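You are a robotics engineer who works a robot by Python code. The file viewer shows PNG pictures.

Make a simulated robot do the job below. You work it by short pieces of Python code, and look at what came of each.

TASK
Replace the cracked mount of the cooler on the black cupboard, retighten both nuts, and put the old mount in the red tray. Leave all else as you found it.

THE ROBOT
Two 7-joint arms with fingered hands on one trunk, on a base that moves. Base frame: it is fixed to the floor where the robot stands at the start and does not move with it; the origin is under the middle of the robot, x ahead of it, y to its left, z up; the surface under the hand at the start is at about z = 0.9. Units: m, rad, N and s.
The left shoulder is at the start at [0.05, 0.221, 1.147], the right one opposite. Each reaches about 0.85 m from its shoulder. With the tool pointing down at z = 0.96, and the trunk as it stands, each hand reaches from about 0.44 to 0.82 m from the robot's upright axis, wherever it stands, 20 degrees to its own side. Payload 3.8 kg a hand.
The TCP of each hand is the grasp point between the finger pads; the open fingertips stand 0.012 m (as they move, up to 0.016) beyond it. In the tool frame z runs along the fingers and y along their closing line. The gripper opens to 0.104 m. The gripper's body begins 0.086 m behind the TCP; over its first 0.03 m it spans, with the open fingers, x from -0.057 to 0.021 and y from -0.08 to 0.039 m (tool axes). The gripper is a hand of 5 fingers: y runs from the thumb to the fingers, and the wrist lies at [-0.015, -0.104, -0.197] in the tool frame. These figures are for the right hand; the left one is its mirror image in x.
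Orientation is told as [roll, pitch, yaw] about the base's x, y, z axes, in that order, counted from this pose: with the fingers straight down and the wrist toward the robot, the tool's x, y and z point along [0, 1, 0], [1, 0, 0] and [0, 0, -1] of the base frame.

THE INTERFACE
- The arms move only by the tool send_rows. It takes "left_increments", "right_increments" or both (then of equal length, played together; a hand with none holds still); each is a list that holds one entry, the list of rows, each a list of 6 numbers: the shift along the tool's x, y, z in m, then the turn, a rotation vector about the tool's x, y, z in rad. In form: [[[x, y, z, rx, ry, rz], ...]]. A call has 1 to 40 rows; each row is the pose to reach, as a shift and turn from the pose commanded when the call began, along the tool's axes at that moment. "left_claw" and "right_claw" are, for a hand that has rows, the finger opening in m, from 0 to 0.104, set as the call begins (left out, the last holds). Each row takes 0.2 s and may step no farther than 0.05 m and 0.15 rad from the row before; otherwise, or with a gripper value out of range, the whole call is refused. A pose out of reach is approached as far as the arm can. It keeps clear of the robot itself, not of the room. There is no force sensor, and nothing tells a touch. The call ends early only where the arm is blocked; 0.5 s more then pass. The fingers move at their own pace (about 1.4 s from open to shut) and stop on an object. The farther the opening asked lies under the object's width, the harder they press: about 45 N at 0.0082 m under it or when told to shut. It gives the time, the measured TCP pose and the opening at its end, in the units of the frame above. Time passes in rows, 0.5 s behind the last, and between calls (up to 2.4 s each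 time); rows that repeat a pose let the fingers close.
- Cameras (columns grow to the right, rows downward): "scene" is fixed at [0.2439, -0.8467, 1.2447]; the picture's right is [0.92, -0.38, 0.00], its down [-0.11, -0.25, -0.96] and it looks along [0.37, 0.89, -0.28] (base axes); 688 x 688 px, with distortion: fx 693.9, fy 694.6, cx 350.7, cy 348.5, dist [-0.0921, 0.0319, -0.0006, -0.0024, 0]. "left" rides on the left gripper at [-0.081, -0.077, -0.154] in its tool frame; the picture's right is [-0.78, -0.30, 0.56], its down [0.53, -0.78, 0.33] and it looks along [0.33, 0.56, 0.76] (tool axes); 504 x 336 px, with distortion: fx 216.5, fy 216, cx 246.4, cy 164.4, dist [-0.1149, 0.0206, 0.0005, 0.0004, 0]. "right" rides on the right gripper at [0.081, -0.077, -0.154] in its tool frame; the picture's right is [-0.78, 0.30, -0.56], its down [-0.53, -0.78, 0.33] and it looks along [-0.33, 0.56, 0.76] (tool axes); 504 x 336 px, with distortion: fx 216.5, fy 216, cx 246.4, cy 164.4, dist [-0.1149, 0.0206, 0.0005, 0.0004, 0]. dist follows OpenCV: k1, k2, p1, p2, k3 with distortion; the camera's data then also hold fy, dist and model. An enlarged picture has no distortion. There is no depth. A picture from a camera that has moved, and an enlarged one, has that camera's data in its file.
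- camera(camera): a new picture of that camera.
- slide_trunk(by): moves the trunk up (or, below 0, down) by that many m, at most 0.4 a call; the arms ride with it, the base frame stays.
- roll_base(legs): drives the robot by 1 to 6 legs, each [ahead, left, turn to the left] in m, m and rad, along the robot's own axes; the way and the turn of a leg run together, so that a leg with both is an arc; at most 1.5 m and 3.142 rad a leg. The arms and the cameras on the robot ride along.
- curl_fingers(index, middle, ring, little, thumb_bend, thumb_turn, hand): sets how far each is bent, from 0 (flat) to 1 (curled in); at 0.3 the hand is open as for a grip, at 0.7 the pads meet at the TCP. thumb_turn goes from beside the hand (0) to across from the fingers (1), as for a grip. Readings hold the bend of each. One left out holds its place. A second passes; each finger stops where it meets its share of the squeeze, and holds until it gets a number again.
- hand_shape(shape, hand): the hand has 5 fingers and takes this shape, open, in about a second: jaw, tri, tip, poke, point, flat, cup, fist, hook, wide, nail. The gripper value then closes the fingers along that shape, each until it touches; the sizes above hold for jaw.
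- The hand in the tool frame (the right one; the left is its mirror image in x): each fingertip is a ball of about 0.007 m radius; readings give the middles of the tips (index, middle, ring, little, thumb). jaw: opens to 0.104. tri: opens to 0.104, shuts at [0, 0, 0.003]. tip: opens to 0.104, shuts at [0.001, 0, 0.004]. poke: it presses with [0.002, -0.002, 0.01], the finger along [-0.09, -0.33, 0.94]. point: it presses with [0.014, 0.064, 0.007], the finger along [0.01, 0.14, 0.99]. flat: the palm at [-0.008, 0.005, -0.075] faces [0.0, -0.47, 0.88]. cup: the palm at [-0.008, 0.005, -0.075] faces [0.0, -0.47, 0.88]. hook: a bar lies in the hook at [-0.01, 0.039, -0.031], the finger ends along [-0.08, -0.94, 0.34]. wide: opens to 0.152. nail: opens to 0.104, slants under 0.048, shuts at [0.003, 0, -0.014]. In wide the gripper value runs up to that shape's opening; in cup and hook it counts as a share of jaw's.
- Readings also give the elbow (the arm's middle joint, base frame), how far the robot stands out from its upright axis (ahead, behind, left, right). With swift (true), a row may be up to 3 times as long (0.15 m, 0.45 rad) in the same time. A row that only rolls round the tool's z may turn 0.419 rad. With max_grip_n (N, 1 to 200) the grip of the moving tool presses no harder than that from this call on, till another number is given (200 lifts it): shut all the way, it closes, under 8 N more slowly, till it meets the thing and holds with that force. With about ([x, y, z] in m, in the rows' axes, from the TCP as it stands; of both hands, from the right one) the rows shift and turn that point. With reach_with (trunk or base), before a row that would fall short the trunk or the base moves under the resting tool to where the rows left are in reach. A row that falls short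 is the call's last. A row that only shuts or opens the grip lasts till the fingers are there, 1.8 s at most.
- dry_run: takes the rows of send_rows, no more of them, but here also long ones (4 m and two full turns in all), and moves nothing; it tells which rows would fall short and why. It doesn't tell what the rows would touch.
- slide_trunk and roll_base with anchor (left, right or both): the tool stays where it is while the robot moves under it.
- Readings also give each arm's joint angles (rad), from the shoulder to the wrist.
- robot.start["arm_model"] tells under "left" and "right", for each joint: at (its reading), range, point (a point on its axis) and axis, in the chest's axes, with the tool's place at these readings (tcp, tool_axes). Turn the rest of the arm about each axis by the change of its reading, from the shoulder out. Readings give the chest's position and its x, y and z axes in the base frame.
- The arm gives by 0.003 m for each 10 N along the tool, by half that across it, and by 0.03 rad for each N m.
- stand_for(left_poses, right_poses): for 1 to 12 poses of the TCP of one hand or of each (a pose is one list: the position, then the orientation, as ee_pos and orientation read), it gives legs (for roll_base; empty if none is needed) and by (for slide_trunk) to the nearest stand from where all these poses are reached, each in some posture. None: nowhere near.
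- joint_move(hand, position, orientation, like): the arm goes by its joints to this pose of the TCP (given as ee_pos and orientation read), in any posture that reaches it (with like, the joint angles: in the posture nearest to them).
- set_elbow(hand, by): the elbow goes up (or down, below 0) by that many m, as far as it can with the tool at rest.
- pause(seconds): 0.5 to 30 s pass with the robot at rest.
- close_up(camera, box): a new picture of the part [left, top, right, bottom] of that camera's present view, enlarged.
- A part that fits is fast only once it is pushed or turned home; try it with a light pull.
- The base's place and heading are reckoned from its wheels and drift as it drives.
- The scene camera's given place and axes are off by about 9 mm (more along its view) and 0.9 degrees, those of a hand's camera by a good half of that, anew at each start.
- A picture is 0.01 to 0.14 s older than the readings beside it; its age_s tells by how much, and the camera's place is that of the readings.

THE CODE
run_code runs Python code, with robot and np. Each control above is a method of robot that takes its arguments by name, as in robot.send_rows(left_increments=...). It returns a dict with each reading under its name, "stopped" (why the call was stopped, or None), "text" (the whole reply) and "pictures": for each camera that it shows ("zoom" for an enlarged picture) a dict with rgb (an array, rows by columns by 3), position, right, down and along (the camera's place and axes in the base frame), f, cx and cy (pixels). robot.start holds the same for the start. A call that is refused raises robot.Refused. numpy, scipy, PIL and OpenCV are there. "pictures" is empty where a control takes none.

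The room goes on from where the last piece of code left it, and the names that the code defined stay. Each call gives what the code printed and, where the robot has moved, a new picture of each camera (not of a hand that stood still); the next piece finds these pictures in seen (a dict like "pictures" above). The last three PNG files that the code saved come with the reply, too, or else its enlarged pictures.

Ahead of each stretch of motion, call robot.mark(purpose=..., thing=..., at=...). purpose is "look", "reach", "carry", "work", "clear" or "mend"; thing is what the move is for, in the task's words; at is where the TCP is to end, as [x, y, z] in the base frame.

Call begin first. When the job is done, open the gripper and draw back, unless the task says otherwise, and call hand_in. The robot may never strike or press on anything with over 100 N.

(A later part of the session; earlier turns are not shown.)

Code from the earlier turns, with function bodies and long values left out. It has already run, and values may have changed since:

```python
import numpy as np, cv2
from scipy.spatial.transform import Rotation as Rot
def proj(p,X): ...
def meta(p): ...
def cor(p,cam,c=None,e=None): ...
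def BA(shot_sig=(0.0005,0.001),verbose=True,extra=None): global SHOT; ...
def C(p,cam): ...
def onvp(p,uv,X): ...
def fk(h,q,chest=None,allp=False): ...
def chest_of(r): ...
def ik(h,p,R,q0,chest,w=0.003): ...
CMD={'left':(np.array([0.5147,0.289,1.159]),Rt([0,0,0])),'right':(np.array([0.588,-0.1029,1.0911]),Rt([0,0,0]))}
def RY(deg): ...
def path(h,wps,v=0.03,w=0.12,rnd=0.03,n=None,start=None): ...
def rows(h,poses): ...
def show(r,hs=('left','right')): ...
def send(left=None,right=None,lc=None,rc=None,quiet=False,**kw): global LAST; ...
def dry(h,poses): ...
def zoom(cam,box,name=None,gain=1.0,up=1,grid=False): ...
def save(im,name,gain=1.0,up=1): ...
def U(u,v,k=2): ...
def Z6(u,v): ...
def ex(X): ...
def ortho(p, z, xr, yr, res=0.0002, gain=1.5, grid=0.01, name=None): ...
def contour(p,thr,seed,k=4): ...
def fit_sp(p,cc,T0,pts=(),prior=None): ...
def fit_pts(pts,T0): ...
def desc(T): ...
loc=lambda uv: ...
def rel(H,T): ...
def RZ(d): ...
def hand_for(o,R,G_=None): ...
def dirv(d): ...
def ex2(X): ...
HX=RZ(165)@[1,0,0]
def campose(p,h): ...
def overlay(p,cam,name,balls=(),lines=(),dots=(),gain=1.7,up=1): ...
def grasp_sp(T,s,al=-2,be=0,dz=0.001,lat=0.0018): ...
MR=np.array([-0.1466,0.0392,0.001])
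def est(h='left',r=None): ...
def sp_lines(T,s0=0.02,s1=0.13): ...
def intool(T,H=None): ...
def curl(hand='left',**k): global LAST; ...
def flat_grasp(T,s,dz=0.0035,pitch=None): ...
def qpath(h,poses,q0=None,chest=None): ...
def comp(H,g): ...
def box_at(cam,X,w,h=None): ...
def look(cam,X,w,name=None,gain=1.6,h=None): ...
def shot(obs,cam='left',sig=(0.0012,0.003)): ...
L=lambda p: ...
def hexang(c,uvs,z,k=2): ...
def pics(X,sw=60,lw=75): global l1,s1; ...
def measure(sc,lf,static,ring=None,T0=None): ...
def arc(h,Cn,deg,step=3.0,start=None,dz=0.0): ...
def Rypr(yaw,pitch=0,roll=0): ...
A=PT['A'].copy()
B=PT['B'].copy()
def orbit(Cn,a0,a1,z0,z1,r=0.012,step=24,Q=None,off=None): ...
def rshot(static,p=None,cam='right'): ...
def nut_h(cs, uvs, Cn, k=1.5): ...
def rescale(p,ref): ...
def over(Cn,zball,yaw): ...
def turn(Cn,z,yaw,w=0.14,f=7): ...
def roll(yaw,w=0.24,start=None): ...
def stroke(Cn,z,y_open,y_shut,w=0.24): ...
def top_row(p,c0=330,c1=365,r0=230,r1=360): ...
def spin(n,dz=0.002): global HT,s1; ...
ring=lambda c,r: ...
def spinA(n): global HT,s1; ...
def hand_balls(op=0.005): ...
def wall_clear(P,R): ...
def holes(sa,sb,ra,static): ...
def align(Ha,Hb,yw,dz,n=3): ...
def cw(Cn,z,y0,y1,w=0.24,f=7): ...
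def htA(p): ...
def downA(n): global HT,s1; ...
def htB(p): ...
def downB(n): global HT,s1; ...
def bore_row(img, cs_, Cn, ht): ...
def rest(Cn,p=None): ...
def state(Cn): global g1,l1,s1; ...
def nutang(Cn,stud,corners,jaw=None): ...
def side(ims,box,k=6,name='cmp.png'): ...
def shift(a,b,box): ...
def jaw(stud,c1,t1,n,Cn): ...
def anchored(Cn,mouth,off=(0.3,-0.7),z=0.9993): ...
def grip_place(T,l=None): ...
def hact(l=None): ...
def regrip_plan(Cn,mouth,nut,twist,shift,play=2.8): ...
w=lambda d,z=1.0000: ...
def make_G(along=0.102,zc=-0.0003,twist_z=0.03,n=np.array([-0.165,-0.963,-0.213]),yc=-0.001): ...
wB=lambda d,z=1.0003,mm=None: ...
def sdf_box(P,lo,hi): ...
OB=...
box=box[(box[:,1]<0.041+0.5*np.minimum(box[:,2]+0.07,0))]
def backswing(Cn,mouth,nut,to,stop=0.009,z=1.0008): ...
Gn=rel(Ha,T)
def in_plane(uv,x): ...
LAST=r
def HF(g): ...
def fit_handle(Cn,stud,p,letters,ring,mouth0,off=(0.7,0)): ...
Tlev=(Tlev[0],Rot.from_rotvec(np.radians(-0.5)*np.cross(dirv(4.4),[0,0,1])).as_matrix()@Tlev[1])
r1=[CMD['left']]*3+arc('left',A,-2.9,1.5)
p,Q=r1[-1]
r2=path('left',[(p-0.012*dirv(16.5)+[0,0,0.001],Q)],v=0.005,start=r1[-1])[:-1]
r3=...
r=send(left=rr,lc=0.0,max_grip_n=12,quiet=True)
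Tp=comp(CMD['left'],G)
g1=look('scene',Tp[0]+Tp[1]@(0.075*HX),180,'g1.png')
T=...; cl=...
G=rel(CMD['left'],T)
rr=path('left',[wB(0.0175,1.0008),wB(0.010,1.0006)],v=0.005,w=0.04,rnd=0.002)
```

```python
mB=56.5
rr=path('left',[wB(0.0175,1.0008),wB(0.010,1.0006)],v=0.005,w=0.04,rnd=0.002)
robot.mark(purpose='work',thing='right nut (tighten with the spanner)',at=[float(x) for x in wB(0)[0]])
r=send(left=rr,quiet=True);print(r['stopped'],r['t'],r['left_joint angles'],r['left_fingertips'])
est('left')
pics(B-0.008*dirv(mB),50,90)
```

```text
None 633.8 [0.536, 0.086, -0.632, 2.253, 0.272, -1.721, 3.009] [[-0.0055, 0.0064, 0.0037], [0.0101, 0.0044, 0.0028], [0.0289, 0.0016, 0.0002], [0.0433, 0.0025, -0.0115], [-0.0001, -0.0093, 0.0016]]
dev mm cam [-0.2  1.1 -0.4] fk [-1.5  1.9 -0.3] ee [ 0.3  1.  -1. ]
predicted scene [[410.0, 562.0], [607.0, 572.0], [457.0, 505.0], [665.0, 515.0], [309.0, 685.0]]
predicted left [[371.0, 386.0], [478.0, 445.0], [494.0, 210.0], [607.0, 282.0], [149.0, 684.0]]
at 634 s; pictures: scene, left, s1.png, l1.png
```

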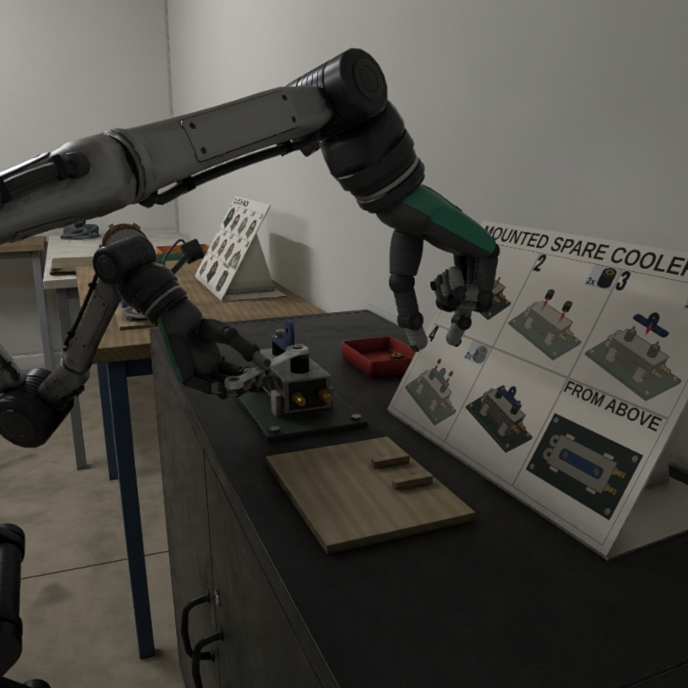

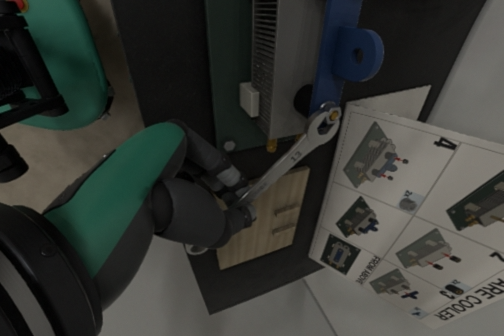

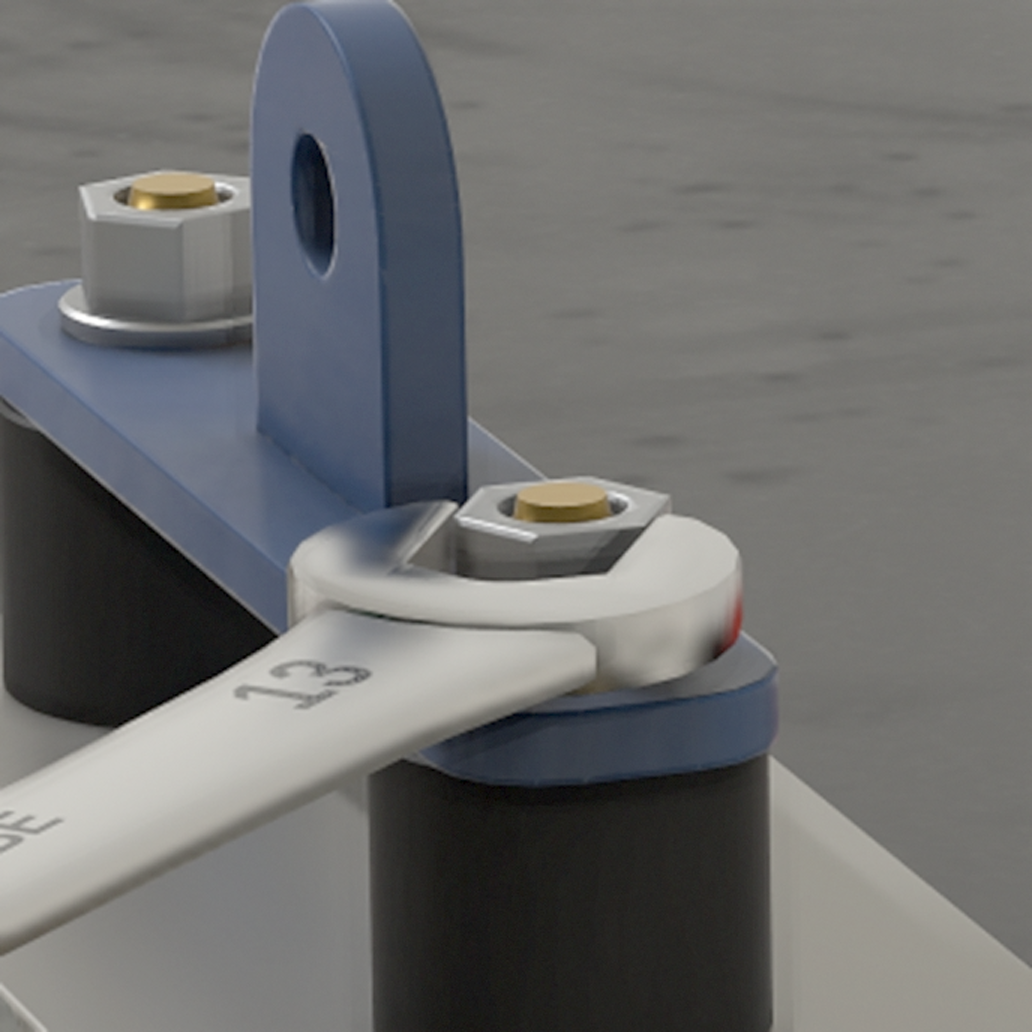

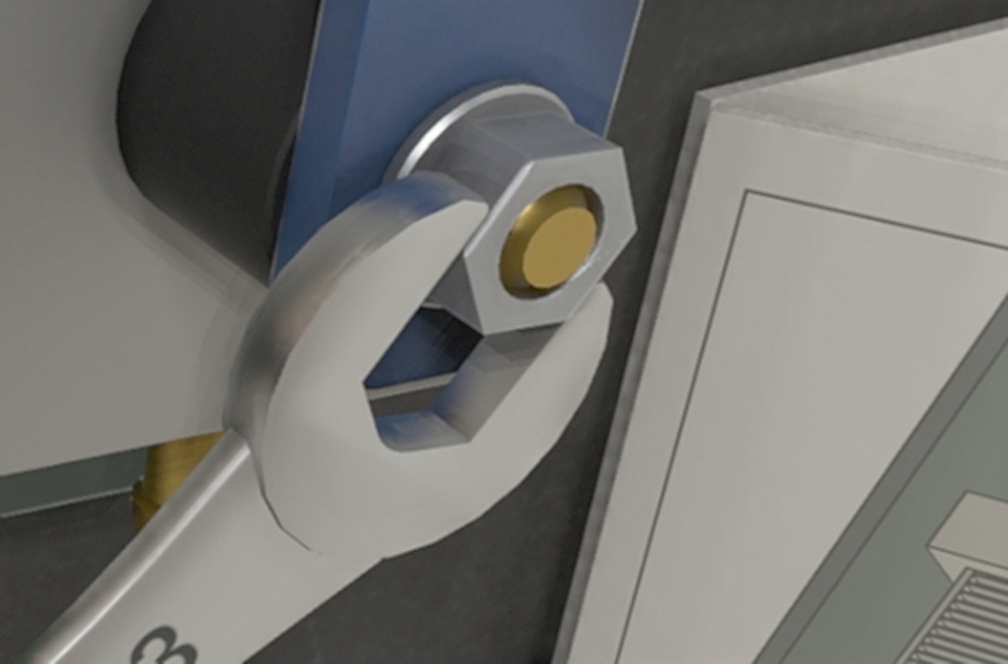

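```python
r1=path('left',[wB(0.0003,1.0)],v=0.004)
r2=arc('left',B,-45,5.7,start=r1[-1])
r=send(left=r1+r2,quiet=True);print(r['stopped'],len(r1),len(r2),r['t'],r['left_joint angles'])
state(B)
```

```text
None 4 8 636.8 [0.618, 0.37, -0.276, 2.051, 1.222, -1.745, 2.229]
dev mm cam [-0.2  1.8 -0.1] fk [-2.2  1.2  0.7] ee [-0.8  2.3 -0. ]
cmd mouth 11.5 hand lag mm (ccw +) -1.73 radial 1.09 tips [-0.0057, 0.0073, 0.0032] [0.0117, 0.0044, 0.0045] [-0.001, -0.0093, 0.0022]
ring pred [ 93. 559.]
at 637 s; pictures: scene, left, l1.png, g1.png
```

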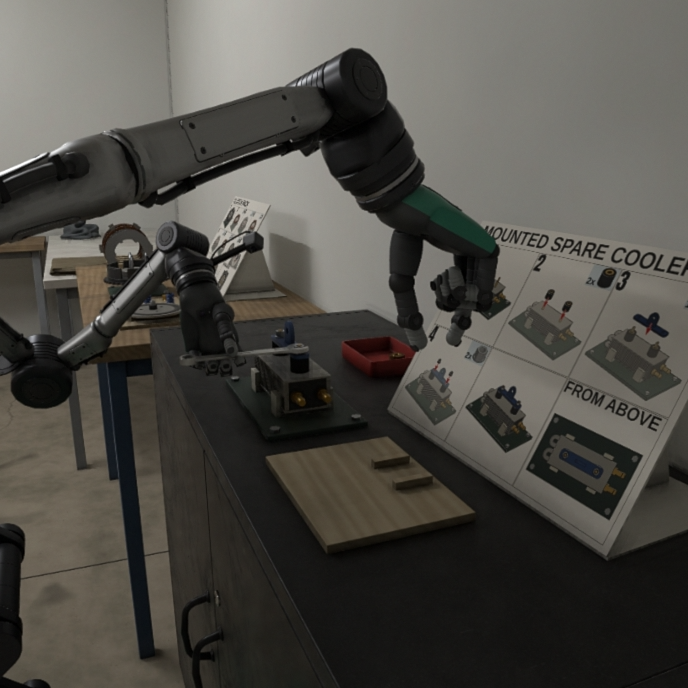

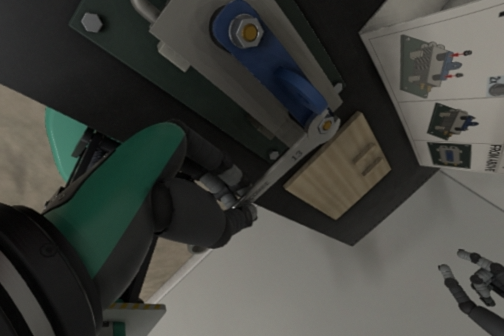

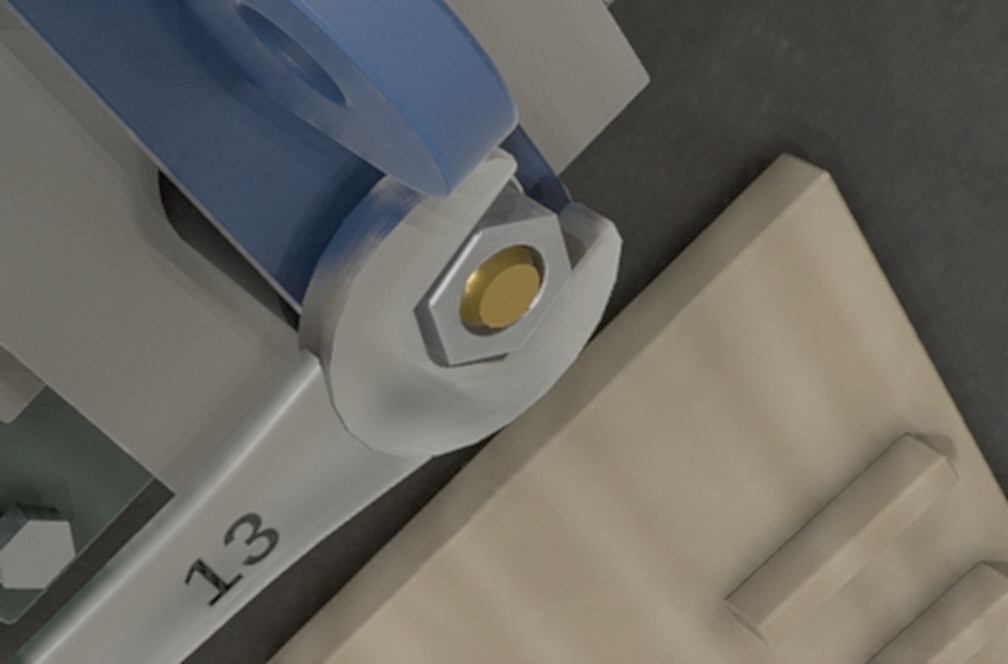

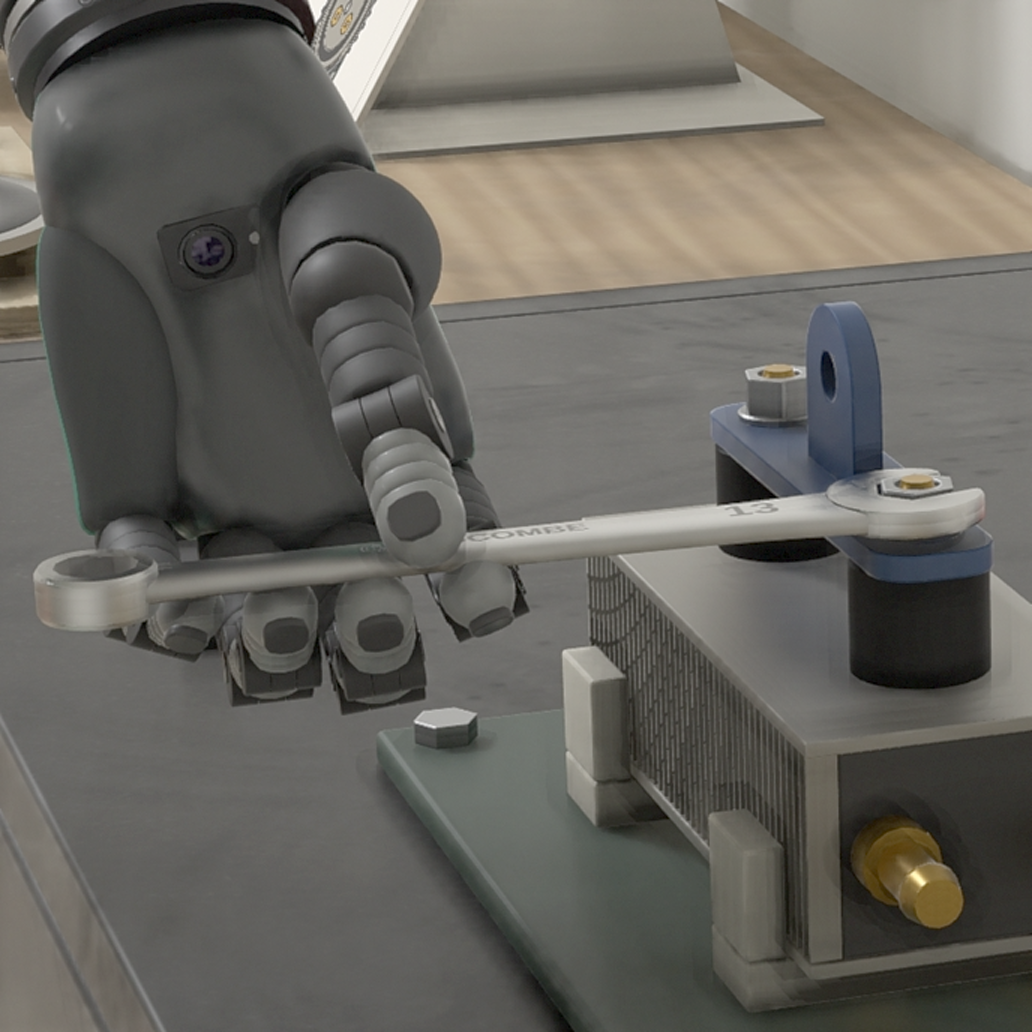

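```python
for mm in (-10,-15,-20):
    H_=hand_for(np.r_[B[:2],0.9993],RZ(mm),G);P=H_[0]+box@H_[1].T
    print(mm,{k:float(round(1e3*sdf_box(P,*v).min(),1)) for k,v in OB.items()})
H_=hand_for(np.r_[B[:2],0.9993],RZ(-4.1),Gn);P=H_[0]+box@H_[1].T;print('ref',{k:float(round(1e3*sdf_box(P,*v).min(),1)) for k,v in OB.items()})
r2=arc('left',B,-25.5,5.2)
r=send(left=r2,quiet=True);print(r['stopped'],r['t'],r['left_joint angles'])
state(B)
```

```text
-10 {'cooler': 15.2, 'bracket': 1.9, 'nutA': 12.9, 'lug': 34.3, 'clamp': 28.1}
-15 {'cooler': 13.4, 'bracket': -2.4, 'nutA': 8.2, 'lug': 30.1, 'clamp': 27.4}
-20 {'cooler': 11.8, 'bracket': -7.5, 'nutA': 0.3, 'lug': 26.0, 'clamp': 25.4}
ref {'cooler': 8.1, 'bracket': -3.0, 'nutA': 8.5, 'lug': 31.1, 'clamp': 21.2}
None 638.4 [0.918, 0.557, -0.501, 1.665, 1.644, -1.782, 1.761]
dev mm cam [ 0.2 -2.1  1. ] fk [-3.2  0.1  0.7] ee [-1.6 -0.4 -0.7]
cmd mouth -14.0 hand lag mm (ccw +) 1.41 radial 0.98 tips [-0.0066, 0.006, 0.0056] [0.0112, 0.0045, 0.003] [-0.001, -0.0093, 0.0022]
ring pred [129. 511.]
at 638 s; pictures: scene, left, l1.png, g1.png
```

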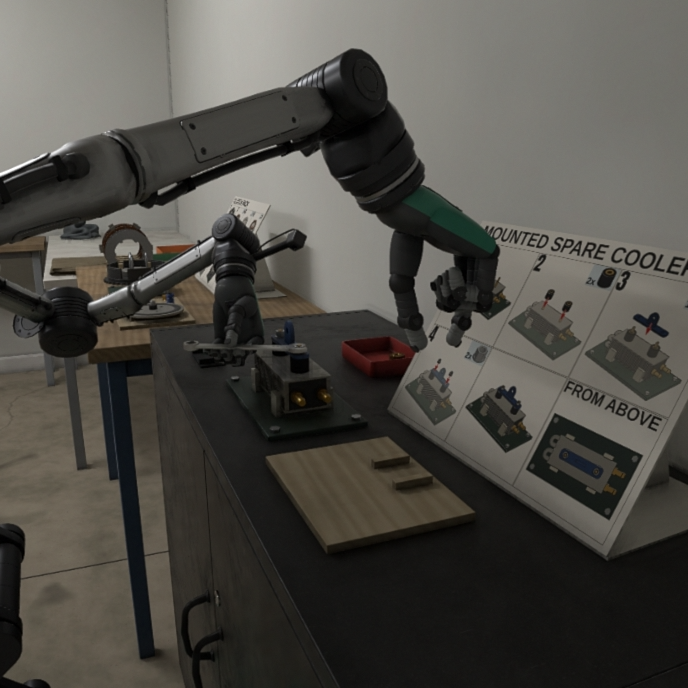

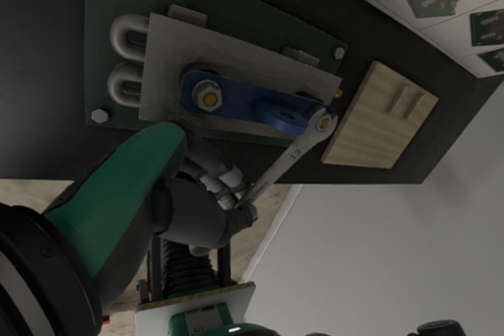

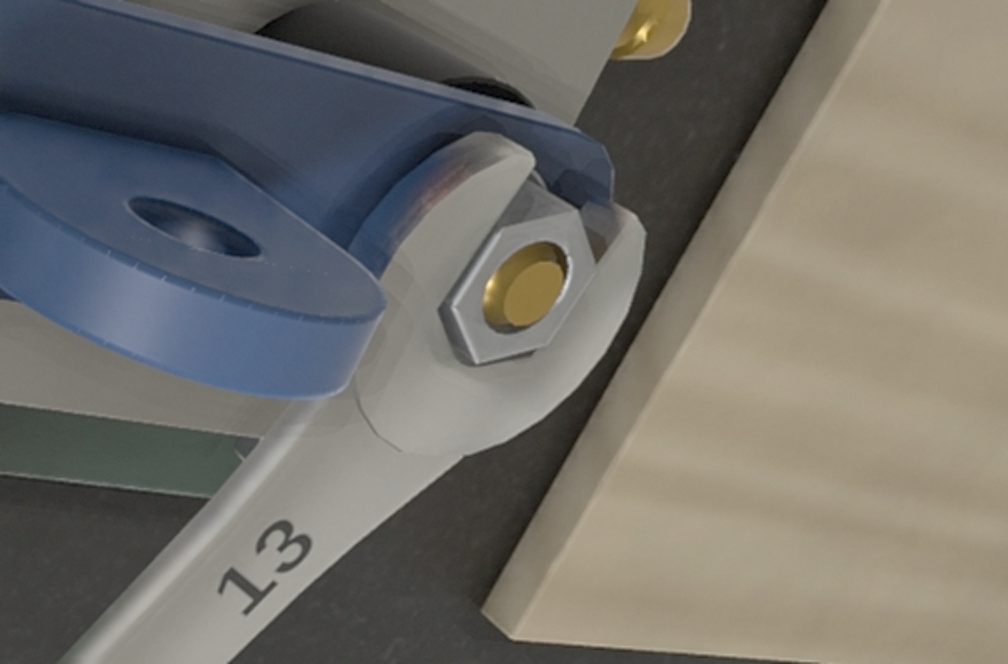

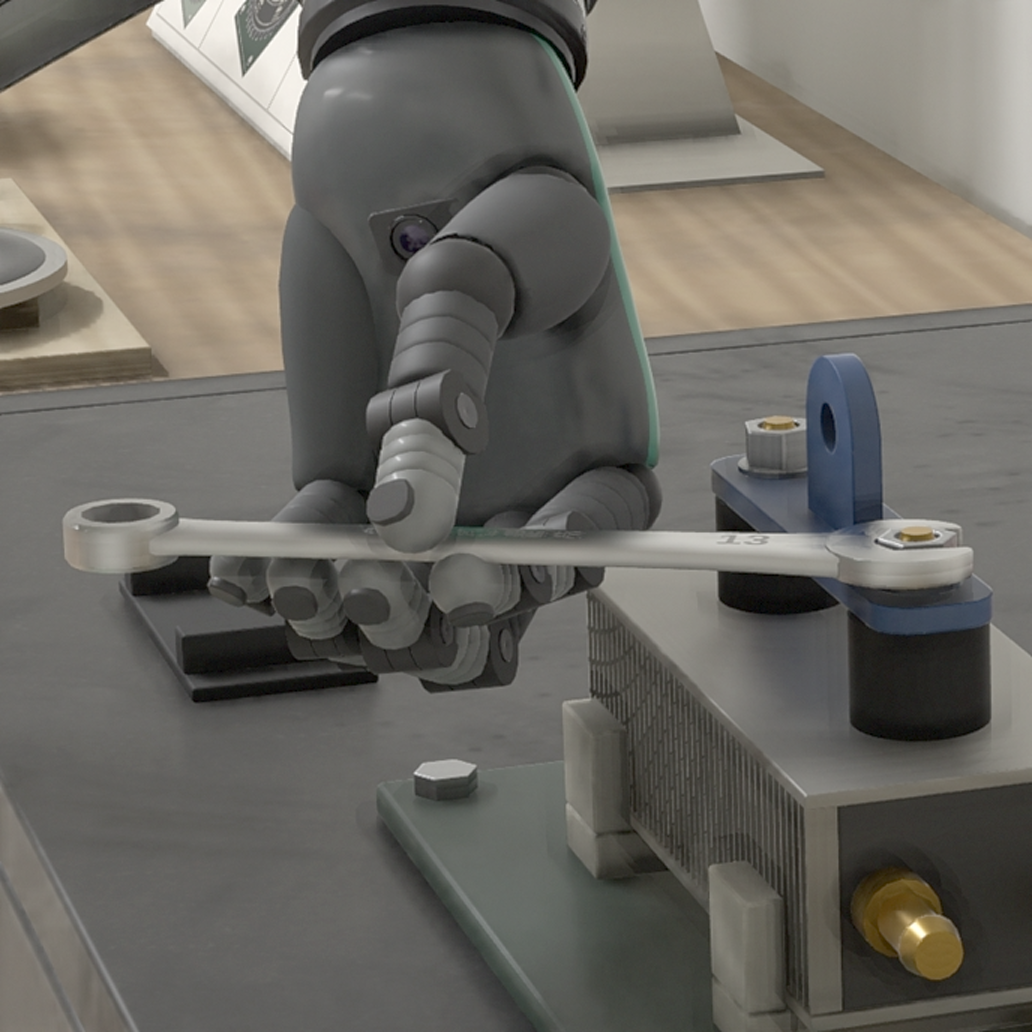

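```python
a=nutang(B,(534,293),[(495,229),(577,207),(595,266),(546,347),(476,364),(452,305)])
jaw((534,293),(438,311),(535,160),(266,568),B)
cg=C(g1,'scene')
for mm in (-13,-12,-11,-10):
    T=anchored(B,mm,off=(0.8,-0.3),z=0.9997);print(mm,np.round((proj(cg,T[0]+T[1]@MR)[0]+.5)*1.5-.5));grip_place(T)
```

```text
shot corr [-1.2429  0.5669 -0.2298  0.5851  0.8319 -1.1123] res [-0.1  0.1]
[0.5409 0.0137 1.0007] [0.0078 0.0077 0.0074 0.0079 0.0076 0.0073]
nut angle -7.8
shot corr [-1.2429  0.5669 -0.2298  0.5851  0.8319 -1.1123] res [-0.1  0.1]
spanner mouth -10.9 nut in its frame [0.8 0.4]
-13 [122. 516.]
thumb,index,middle,ring (along, across [+ = front edge], height): [94.2  4.7  4.7] [85.3  6.  -9.3] [102.9   2.5 -11.5] [119.2  -2.3 -12.1]
-12 [118. 520.]
thumb,index,middle,ring (along, across [+ = front edge], height): [94.3  3.   4.7] [85.4  4.5 -9.3] [102.9   0.7 -11.5] [119.1  -4.4 -12.1]
-11 [114. 524.]
thumb,index,middle,ring (along, across [+ = front edge], height): [94.4  1.4  4.7] [85.5  3.  -9.3] [103.   -1.2 -11.5] [119.1  -6.5 -12.1]
-10 [110. 527.]
thumb,index,middle,ring (along, across [+ = front edge], height): [94.4 -0.3  4.7] [85.6  1.5 -9.3] [103.   -3.  -11.5] [119.   -8.6 -12.1]
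at 638 s; pictures: none, as the robot has not moved
```

```python
Ha=hact();Hc=(Ha[0]-np.array([-0.0008,0.0013,0]),CMD['left'][1]);Hc[0][2]=CMD['left'][0][2]
G=rel(Hc,anchored(B,-11.3,off=(0.8,-0.3),z=0.9997));print(G[0],G[1][:,2],G[1]@HX)
nut=-8.2;mB=nut+60
first=[hand_for(anchored(B,mm,off=(0.8,-0.3),z=0.9997)[0],RZ(mm)) for mm in (-10.5,nut)]
p,Q=first[-1]
out=first+path('left',[(p-0.019*dirv(nut)+[0,0,0.0008],Q)],v=0.007,start=first[-1])[:-1]
n=10;sp=np.array([min(1,(i+1)/2,(n+2-i)/2.4) for i in range(n+2)]);ts=np.cumsum(sp)/sp.sum()
for t in ts:
    mm=nut+60*t;out.append(wB(0.021-0.003*max(0,(t-0.85)/0.15),1.0012,mm))
r=send(left=out,quiet=True);print(r['stopped'],r['t'],len(out),r['left_fingertips'],r['left_joint angles'])
est('left')
Tp=comp(CMD['left'],G)
g1=look('scene',Tp[0]+Tp[1]@(0.075*HX),180,'g1.png')
pics(B-0.008*dirv(mB),50,100)
print('ring pred',np.round((proj(C(g1,'scene'),Tp[0]+Tp[1]@MR)[0]+.5)*1.5-.5))
```

```text
[-0.0887  0.0176 -0.007 ] [-0.2229 -0.9598 -0.1704] [ 0.9701 -0.2356  0.0586]
None 642.5 18 [[-0.0056, 0.0054, 0.0033], [0.0112, 0.0036, 0.0039], [0.0266, 0.0039, -0.0015], [0.0426, 0.0013, -0.0124], [0.0006, -0.0092, 0.0032]] [0.593, 0.237, -0.635, 2.283, 0.497, -1.648, 3.011]
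dev mm cam [-1.5  3.   0. ] fk [-2.9  2.1 -0.7] ee [-2.1  2.1 -1.7]
predicted scene [[354.0, 582.0], [548.0, 597.0], [419.0, 525.0], [624.0, 540.0], [218.0, 705.0]]
predicted left [[326.0, 481.0], [426.0, 526.0], [430.0, 323.0], [536.0, 379.0], [140.0, 748.0]]
ring pred [294. 611.]
at 643 s; pictures: scene, left, g1.png, s1.png, l1.png
```

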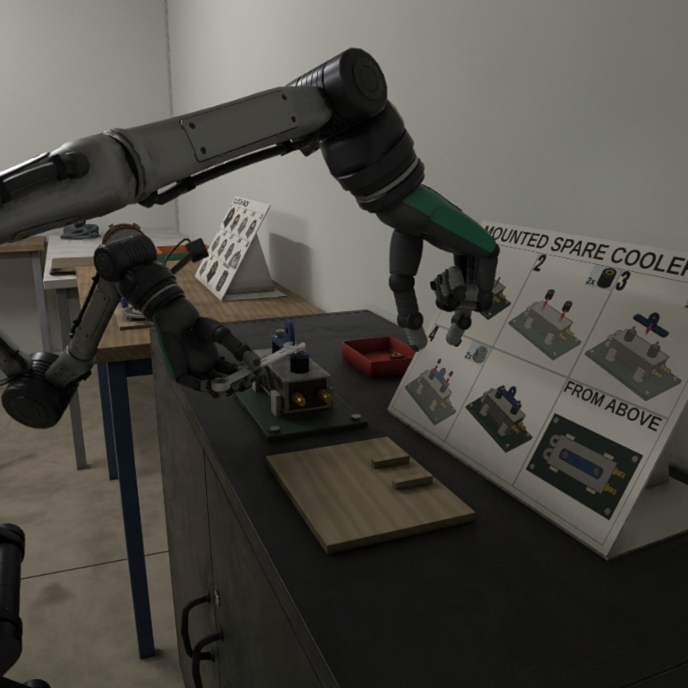

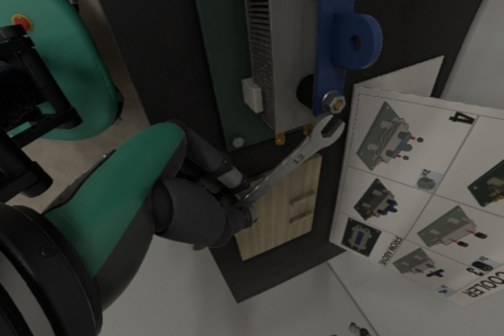

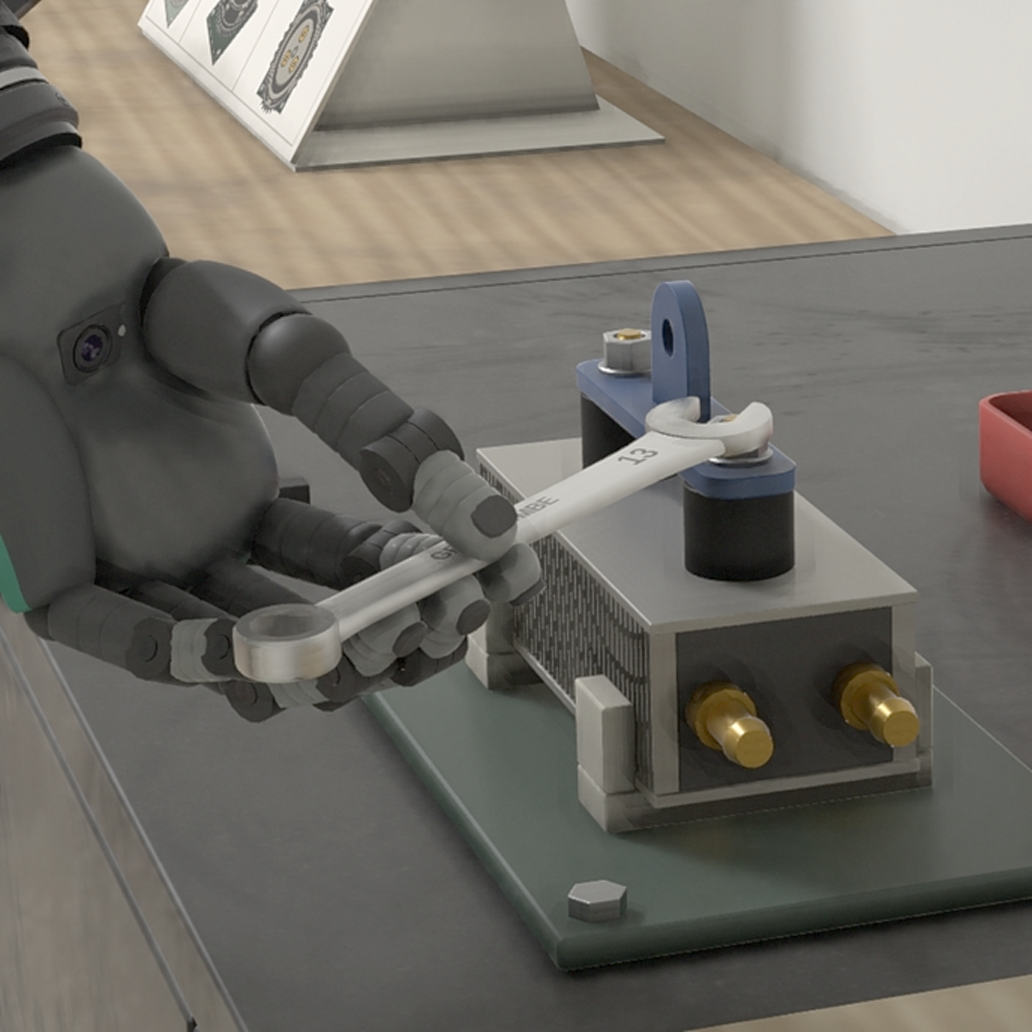

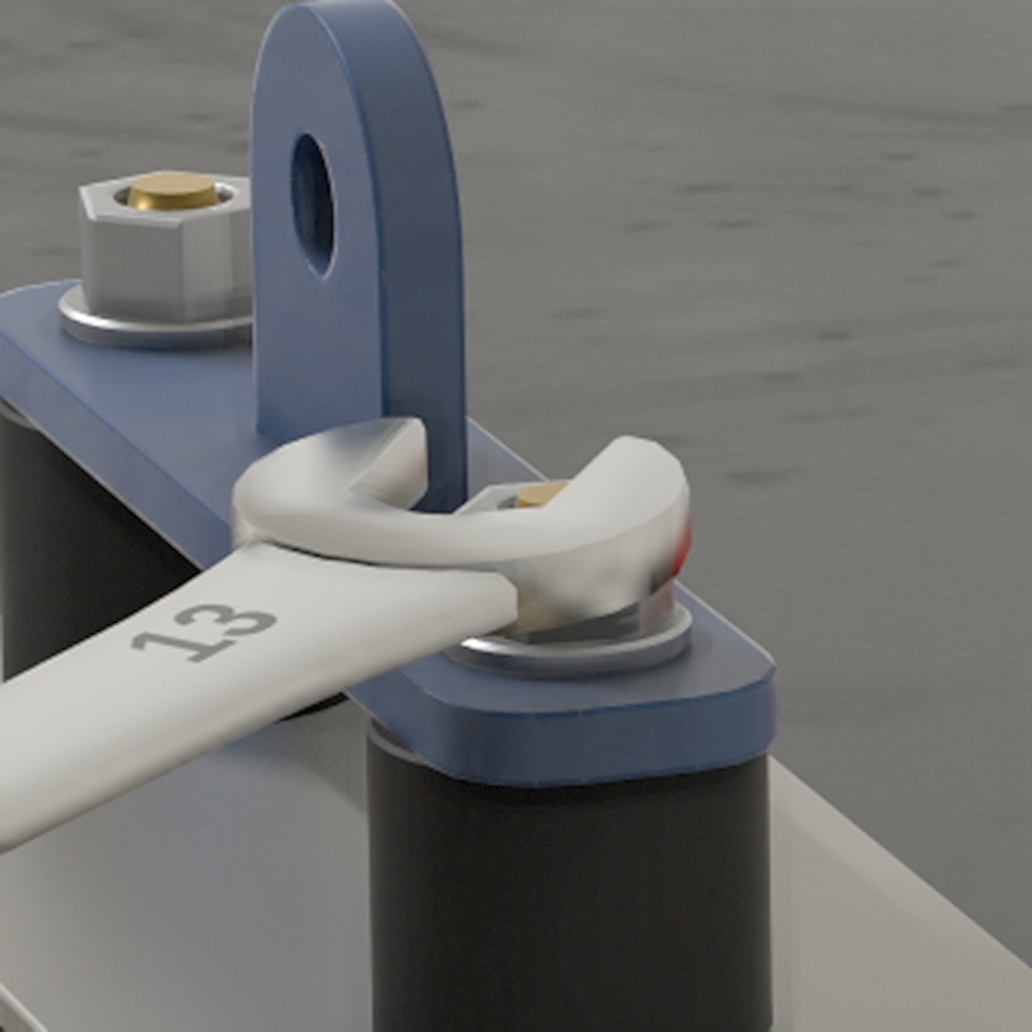

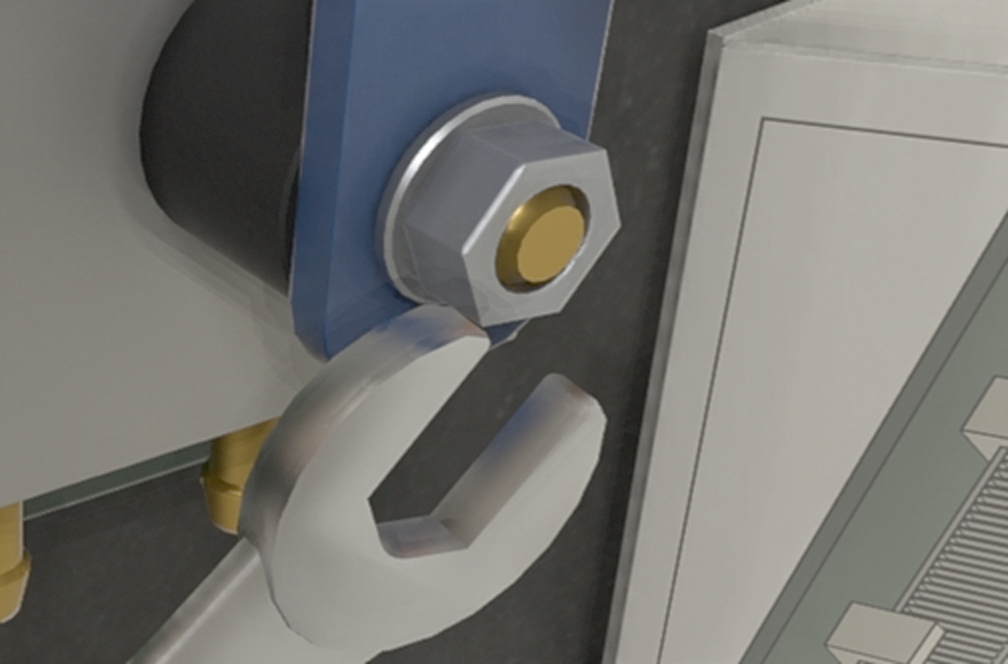

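```python
T,cl=measure({'c1':(348,490),'c2':(542,507),'t1':(420,420),'t2':(620,436),'n':(205,632)},{'c1':(368,498),'c2':(468,546),'t1':(489,341),'t2':(597,402)},[(B,(552,244))],ring=(287,621))
print('nut in spanner frame',T[1].T@(B-T[0])*1e3);grip_place(T)
a=hexang(cl,[(524,164),(605,149),(621,222),(561,311),(480,326),(462,252)],1.0007)%60;print(a)
G=rel((CMD['left'][0]+np.array([-0.0006,0.0005,-0.0003]),CMD['left'][1]),T);print(G[0],G[1][:,2],G[1]@HX)
```

```text
shot corr [-0.2611 -1.0168  0.4538 -0.9512 -0.1179 -0.8113] res [0.  0.1]
centre [ 0.5294 -0.001   1.0077] roll 0.2 pitch -3.5 mouth 50.9 [array([2.1, 0.3]), array([1.5, 0.2]), array([0.6, 0.7]), array([-1. , -0.3]), array([-0.2,  0. ]), array([-0.8, -0.5]), array([-2.8,  1.3]), array([0. , 1.3]), array([0.2, 1.7]), array([-1.4, -1. ])]
nut in spanner frame [17.6912  0.0308 -7.2965]
thumb,index,middle,ring (along, across [+ = front edge], height): [94.2  2.2  2. ] [ 85.5   0.8 -11.2] [102.4   0.4 -12.3] [117.2  -6.2 -14.4]
[0.5405 0.0133 1.0007] [0.0075 0.0076 0.0076 0.0078 0.0077 0.0076]
52.15016316763286
[-0.0903  0.011  -0.0076] [-0.1675 -0.9747 -0.1481] [ 0.9829 -0.1769  0.0521]
at 643 s; pictures: none, as the robot has not moved
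```

```python
mB=52.0
rr=path('left',[wB(0.0175,1.0008),wB(0.010,1.0006)],v=0.005,w=0.03,rnd=0.002)
r=send(left=rr,quiet=True);print(r['stopped'],r['t'],len(rr),r['left_joint angles'],r['left_fingertips'])
est('left')
pics(B-0.008*dirv(mB),50,90)
```

```text
None 644.2 6 [0.56, 0.216, -0.588, 2.269, 0.517, -1.635, 3.004] [[-0.0056, 0.0054, 0.0033], [0.0112, 0.0036, 0.0039], [0.0266, 0.0039, -0.0015], [0.0426, 0.0013, -0.0124], [0.0006, -0.0092, 0.0032]]
dev mm cam [-0.5  0.4 -1.2] fk [-2.4  1.1 -0.5] ee [-1.   0.6 -1.7]
predicted scene [[396.0, 559.0], [589.0, 573.0], [459.0, 502.0], [663.0, 517.0], [263.0, 680.0]]
predicted left [[368.0, 386.0], [481.0, 440.0], [501.0, 208.0], [620.0, 274.0], [133.0, 684.0]]
at 644 s; pictures: scene, left, s1.png, l1.png
```

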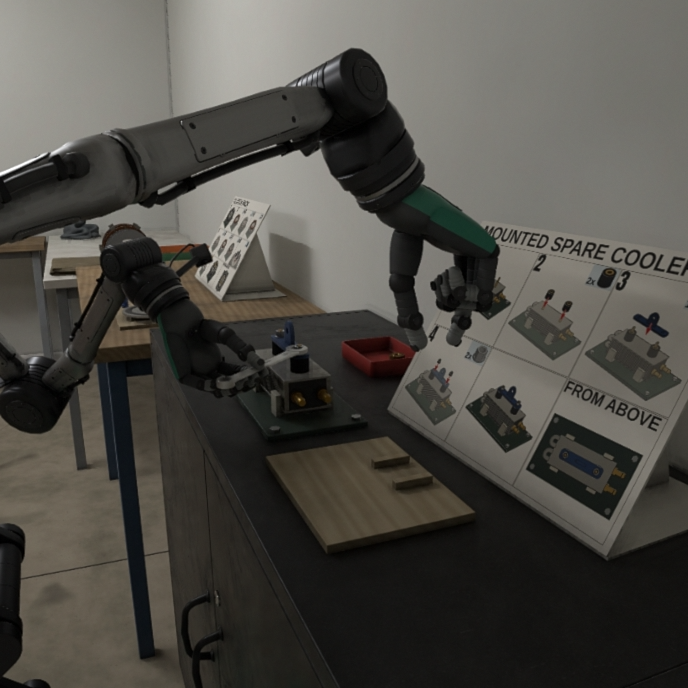

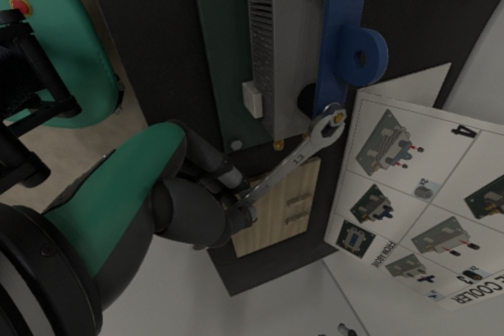

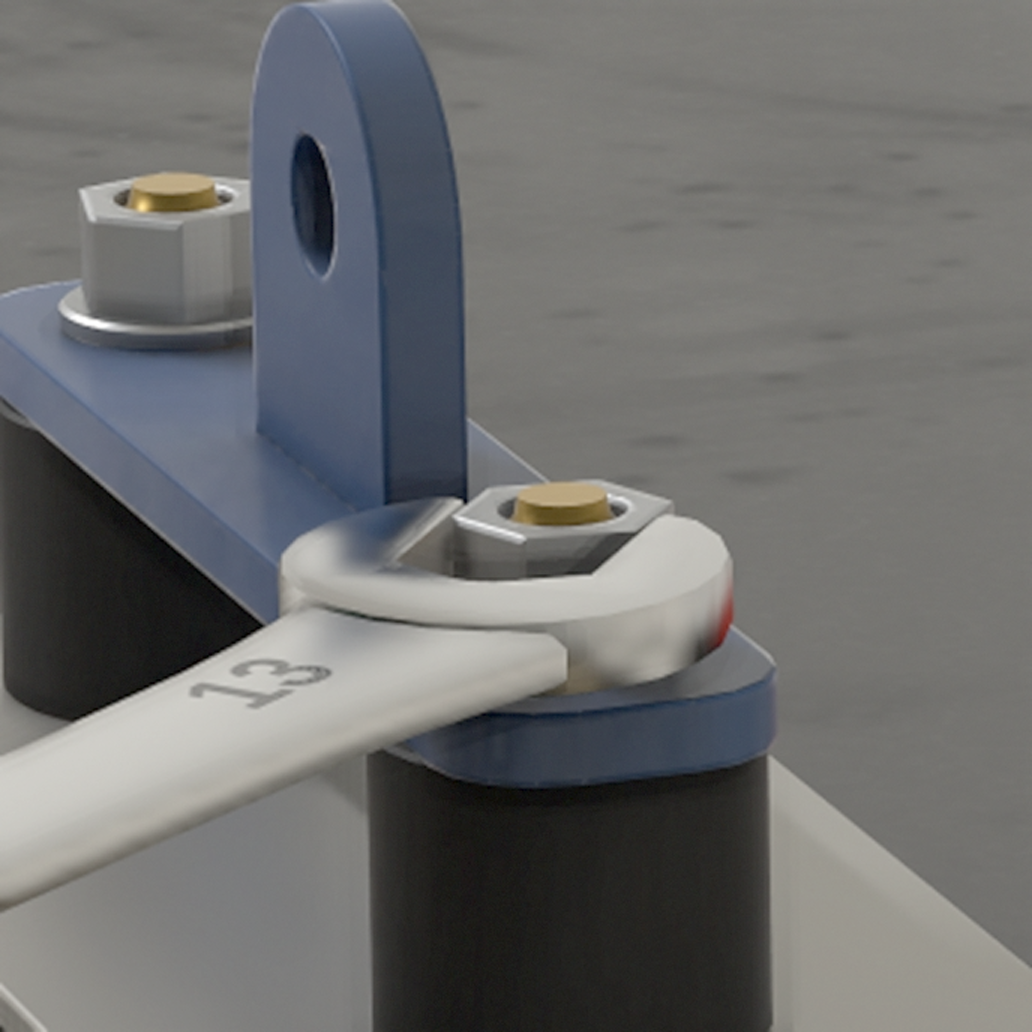

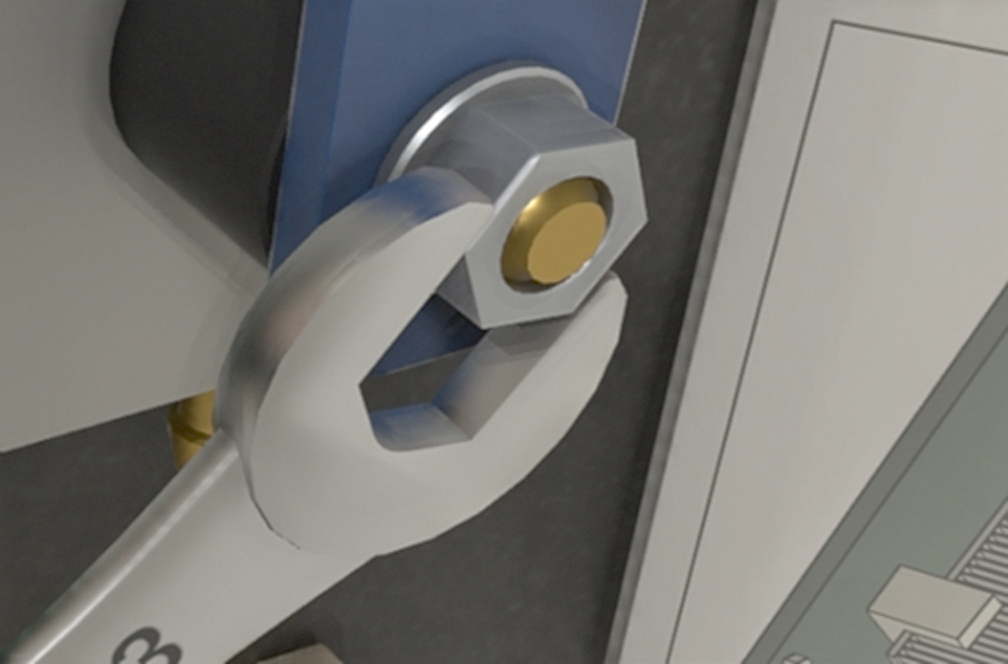

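```python
r1=path('left',[wB(-0.0002,0.9999)],v=0.004)
r2=arc('left',B,-17,4.5,start=r1[-1])
r=send(left=r1+r2,quiet=True);print(r['stopped'],len(r1),len(r2),r['t'],r['left_joint angles'])
state(B)
```

```text
None 5 4 646.4 [0.529, 0.25, -0.368, 2.211, 0.862, -1.672, 2.627]
dev mm cam [ 0.9 -2.1  0.3] fk [-1.  -1.9  0.7] ee [ 1.5 -2.2  1.2]
cmd mouth 35.0 hand lag mm (ccw +) 2.08 radial 0.3 tips [-0.0056, 0.0054, 0.0033] [0.0112, 0.0036, 0.0039] [0.0003, -0.0097, 0.0027]
ring pred [150. 612.]
at 646 s; pictures: scene, left, l1.png, g1.png
```

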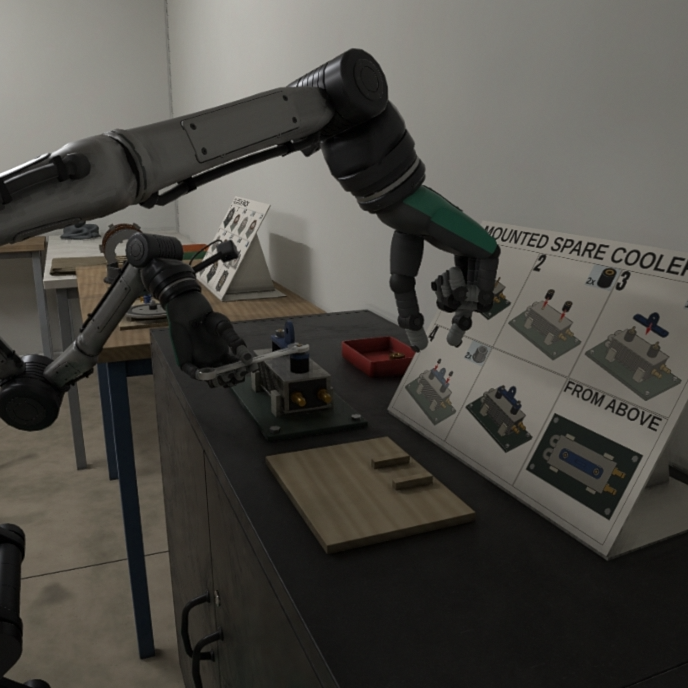

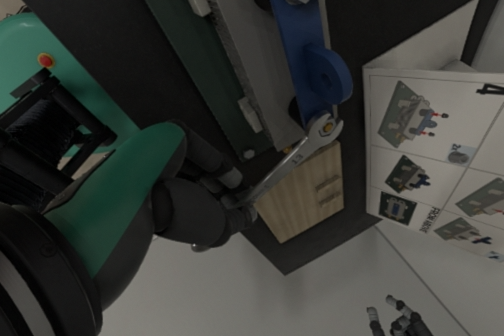

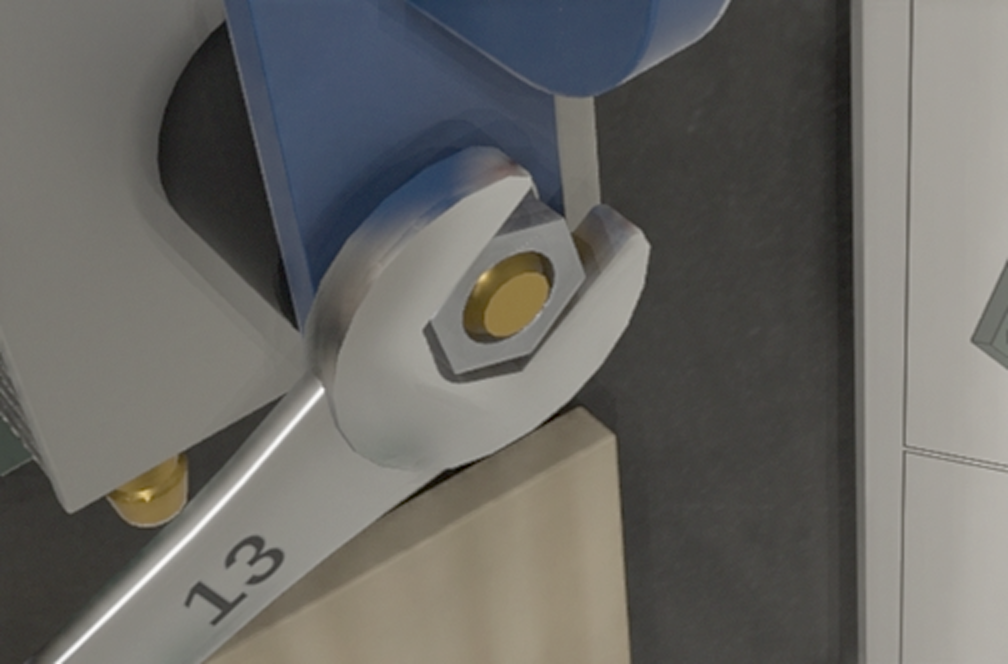

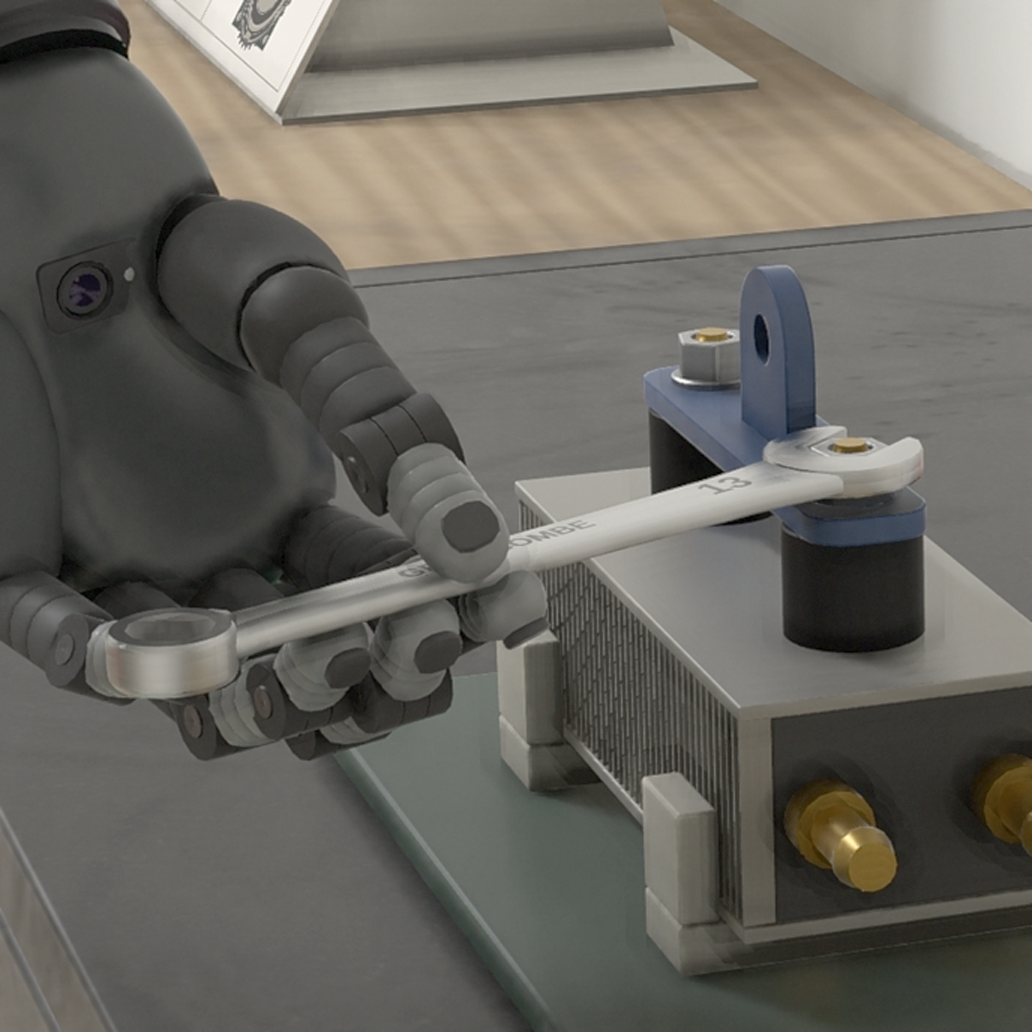

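```python
a=nutang(B,(515,301),[(489,237),(563,217),(585,277),(529,355),(455,375),(431,320)])%60
s1=look('scene',B-0.008*dirv(38),50,'s1.png')
cg=C(g1,'scene')
for mm in (36,37,38,39):
    T=anchored(B,mm,off=(0.3,-0.3),z=1.0012);print(mm,np.round((proj(cg,T[0]+T[1]@MR)[0]+.5)*1.5-.5));grip_place(T)
```

```text
shot corr [-0.2424 -0.4386  0.344  -0.5363  0.0315 -0.3379] res [0.  0.1]
[0.5407 0.013  1.0007] [0.0075 0.0076 0.0075 0.0077 0.0077 0.0074]
nut angle -20.0
36 [155. 609.]
thumb,index,middle,ring (along, across [+ = front edge], height): [93.3  4.7  3.2] [ 84.8   3.9 -10.7] [101.7   3.1 -11.8] [116.3  -3.7 -13.9]
37 [164. 612.]
thumb,index,middle,ring (along, across [+ = front edge], height): [93.4  3.1  3.2] [ 84.9   2.4 -10.7] [101.7   1.3 -11.8] [116.3  -5.8 -13.9]
38 [173. 615.]
thumb,index,middle,ring (along, across [+ = front edge], height): [93.4  1.5  3.2] [ 85.    0.9 -10.7] [101.8  -0.4 -11.8] [116.2  -7.8 -13.9]
39 [182. 619.]
thumb,index,middle,ring (along, across [+ = front edge], height): [93.5 -0.2  3.2] [ 85.   -0.5 -10.7] [101.8  -2.2 -11.8] [116.1  -9.9 -13.9]
at 646 s; pictures: s1.png
```

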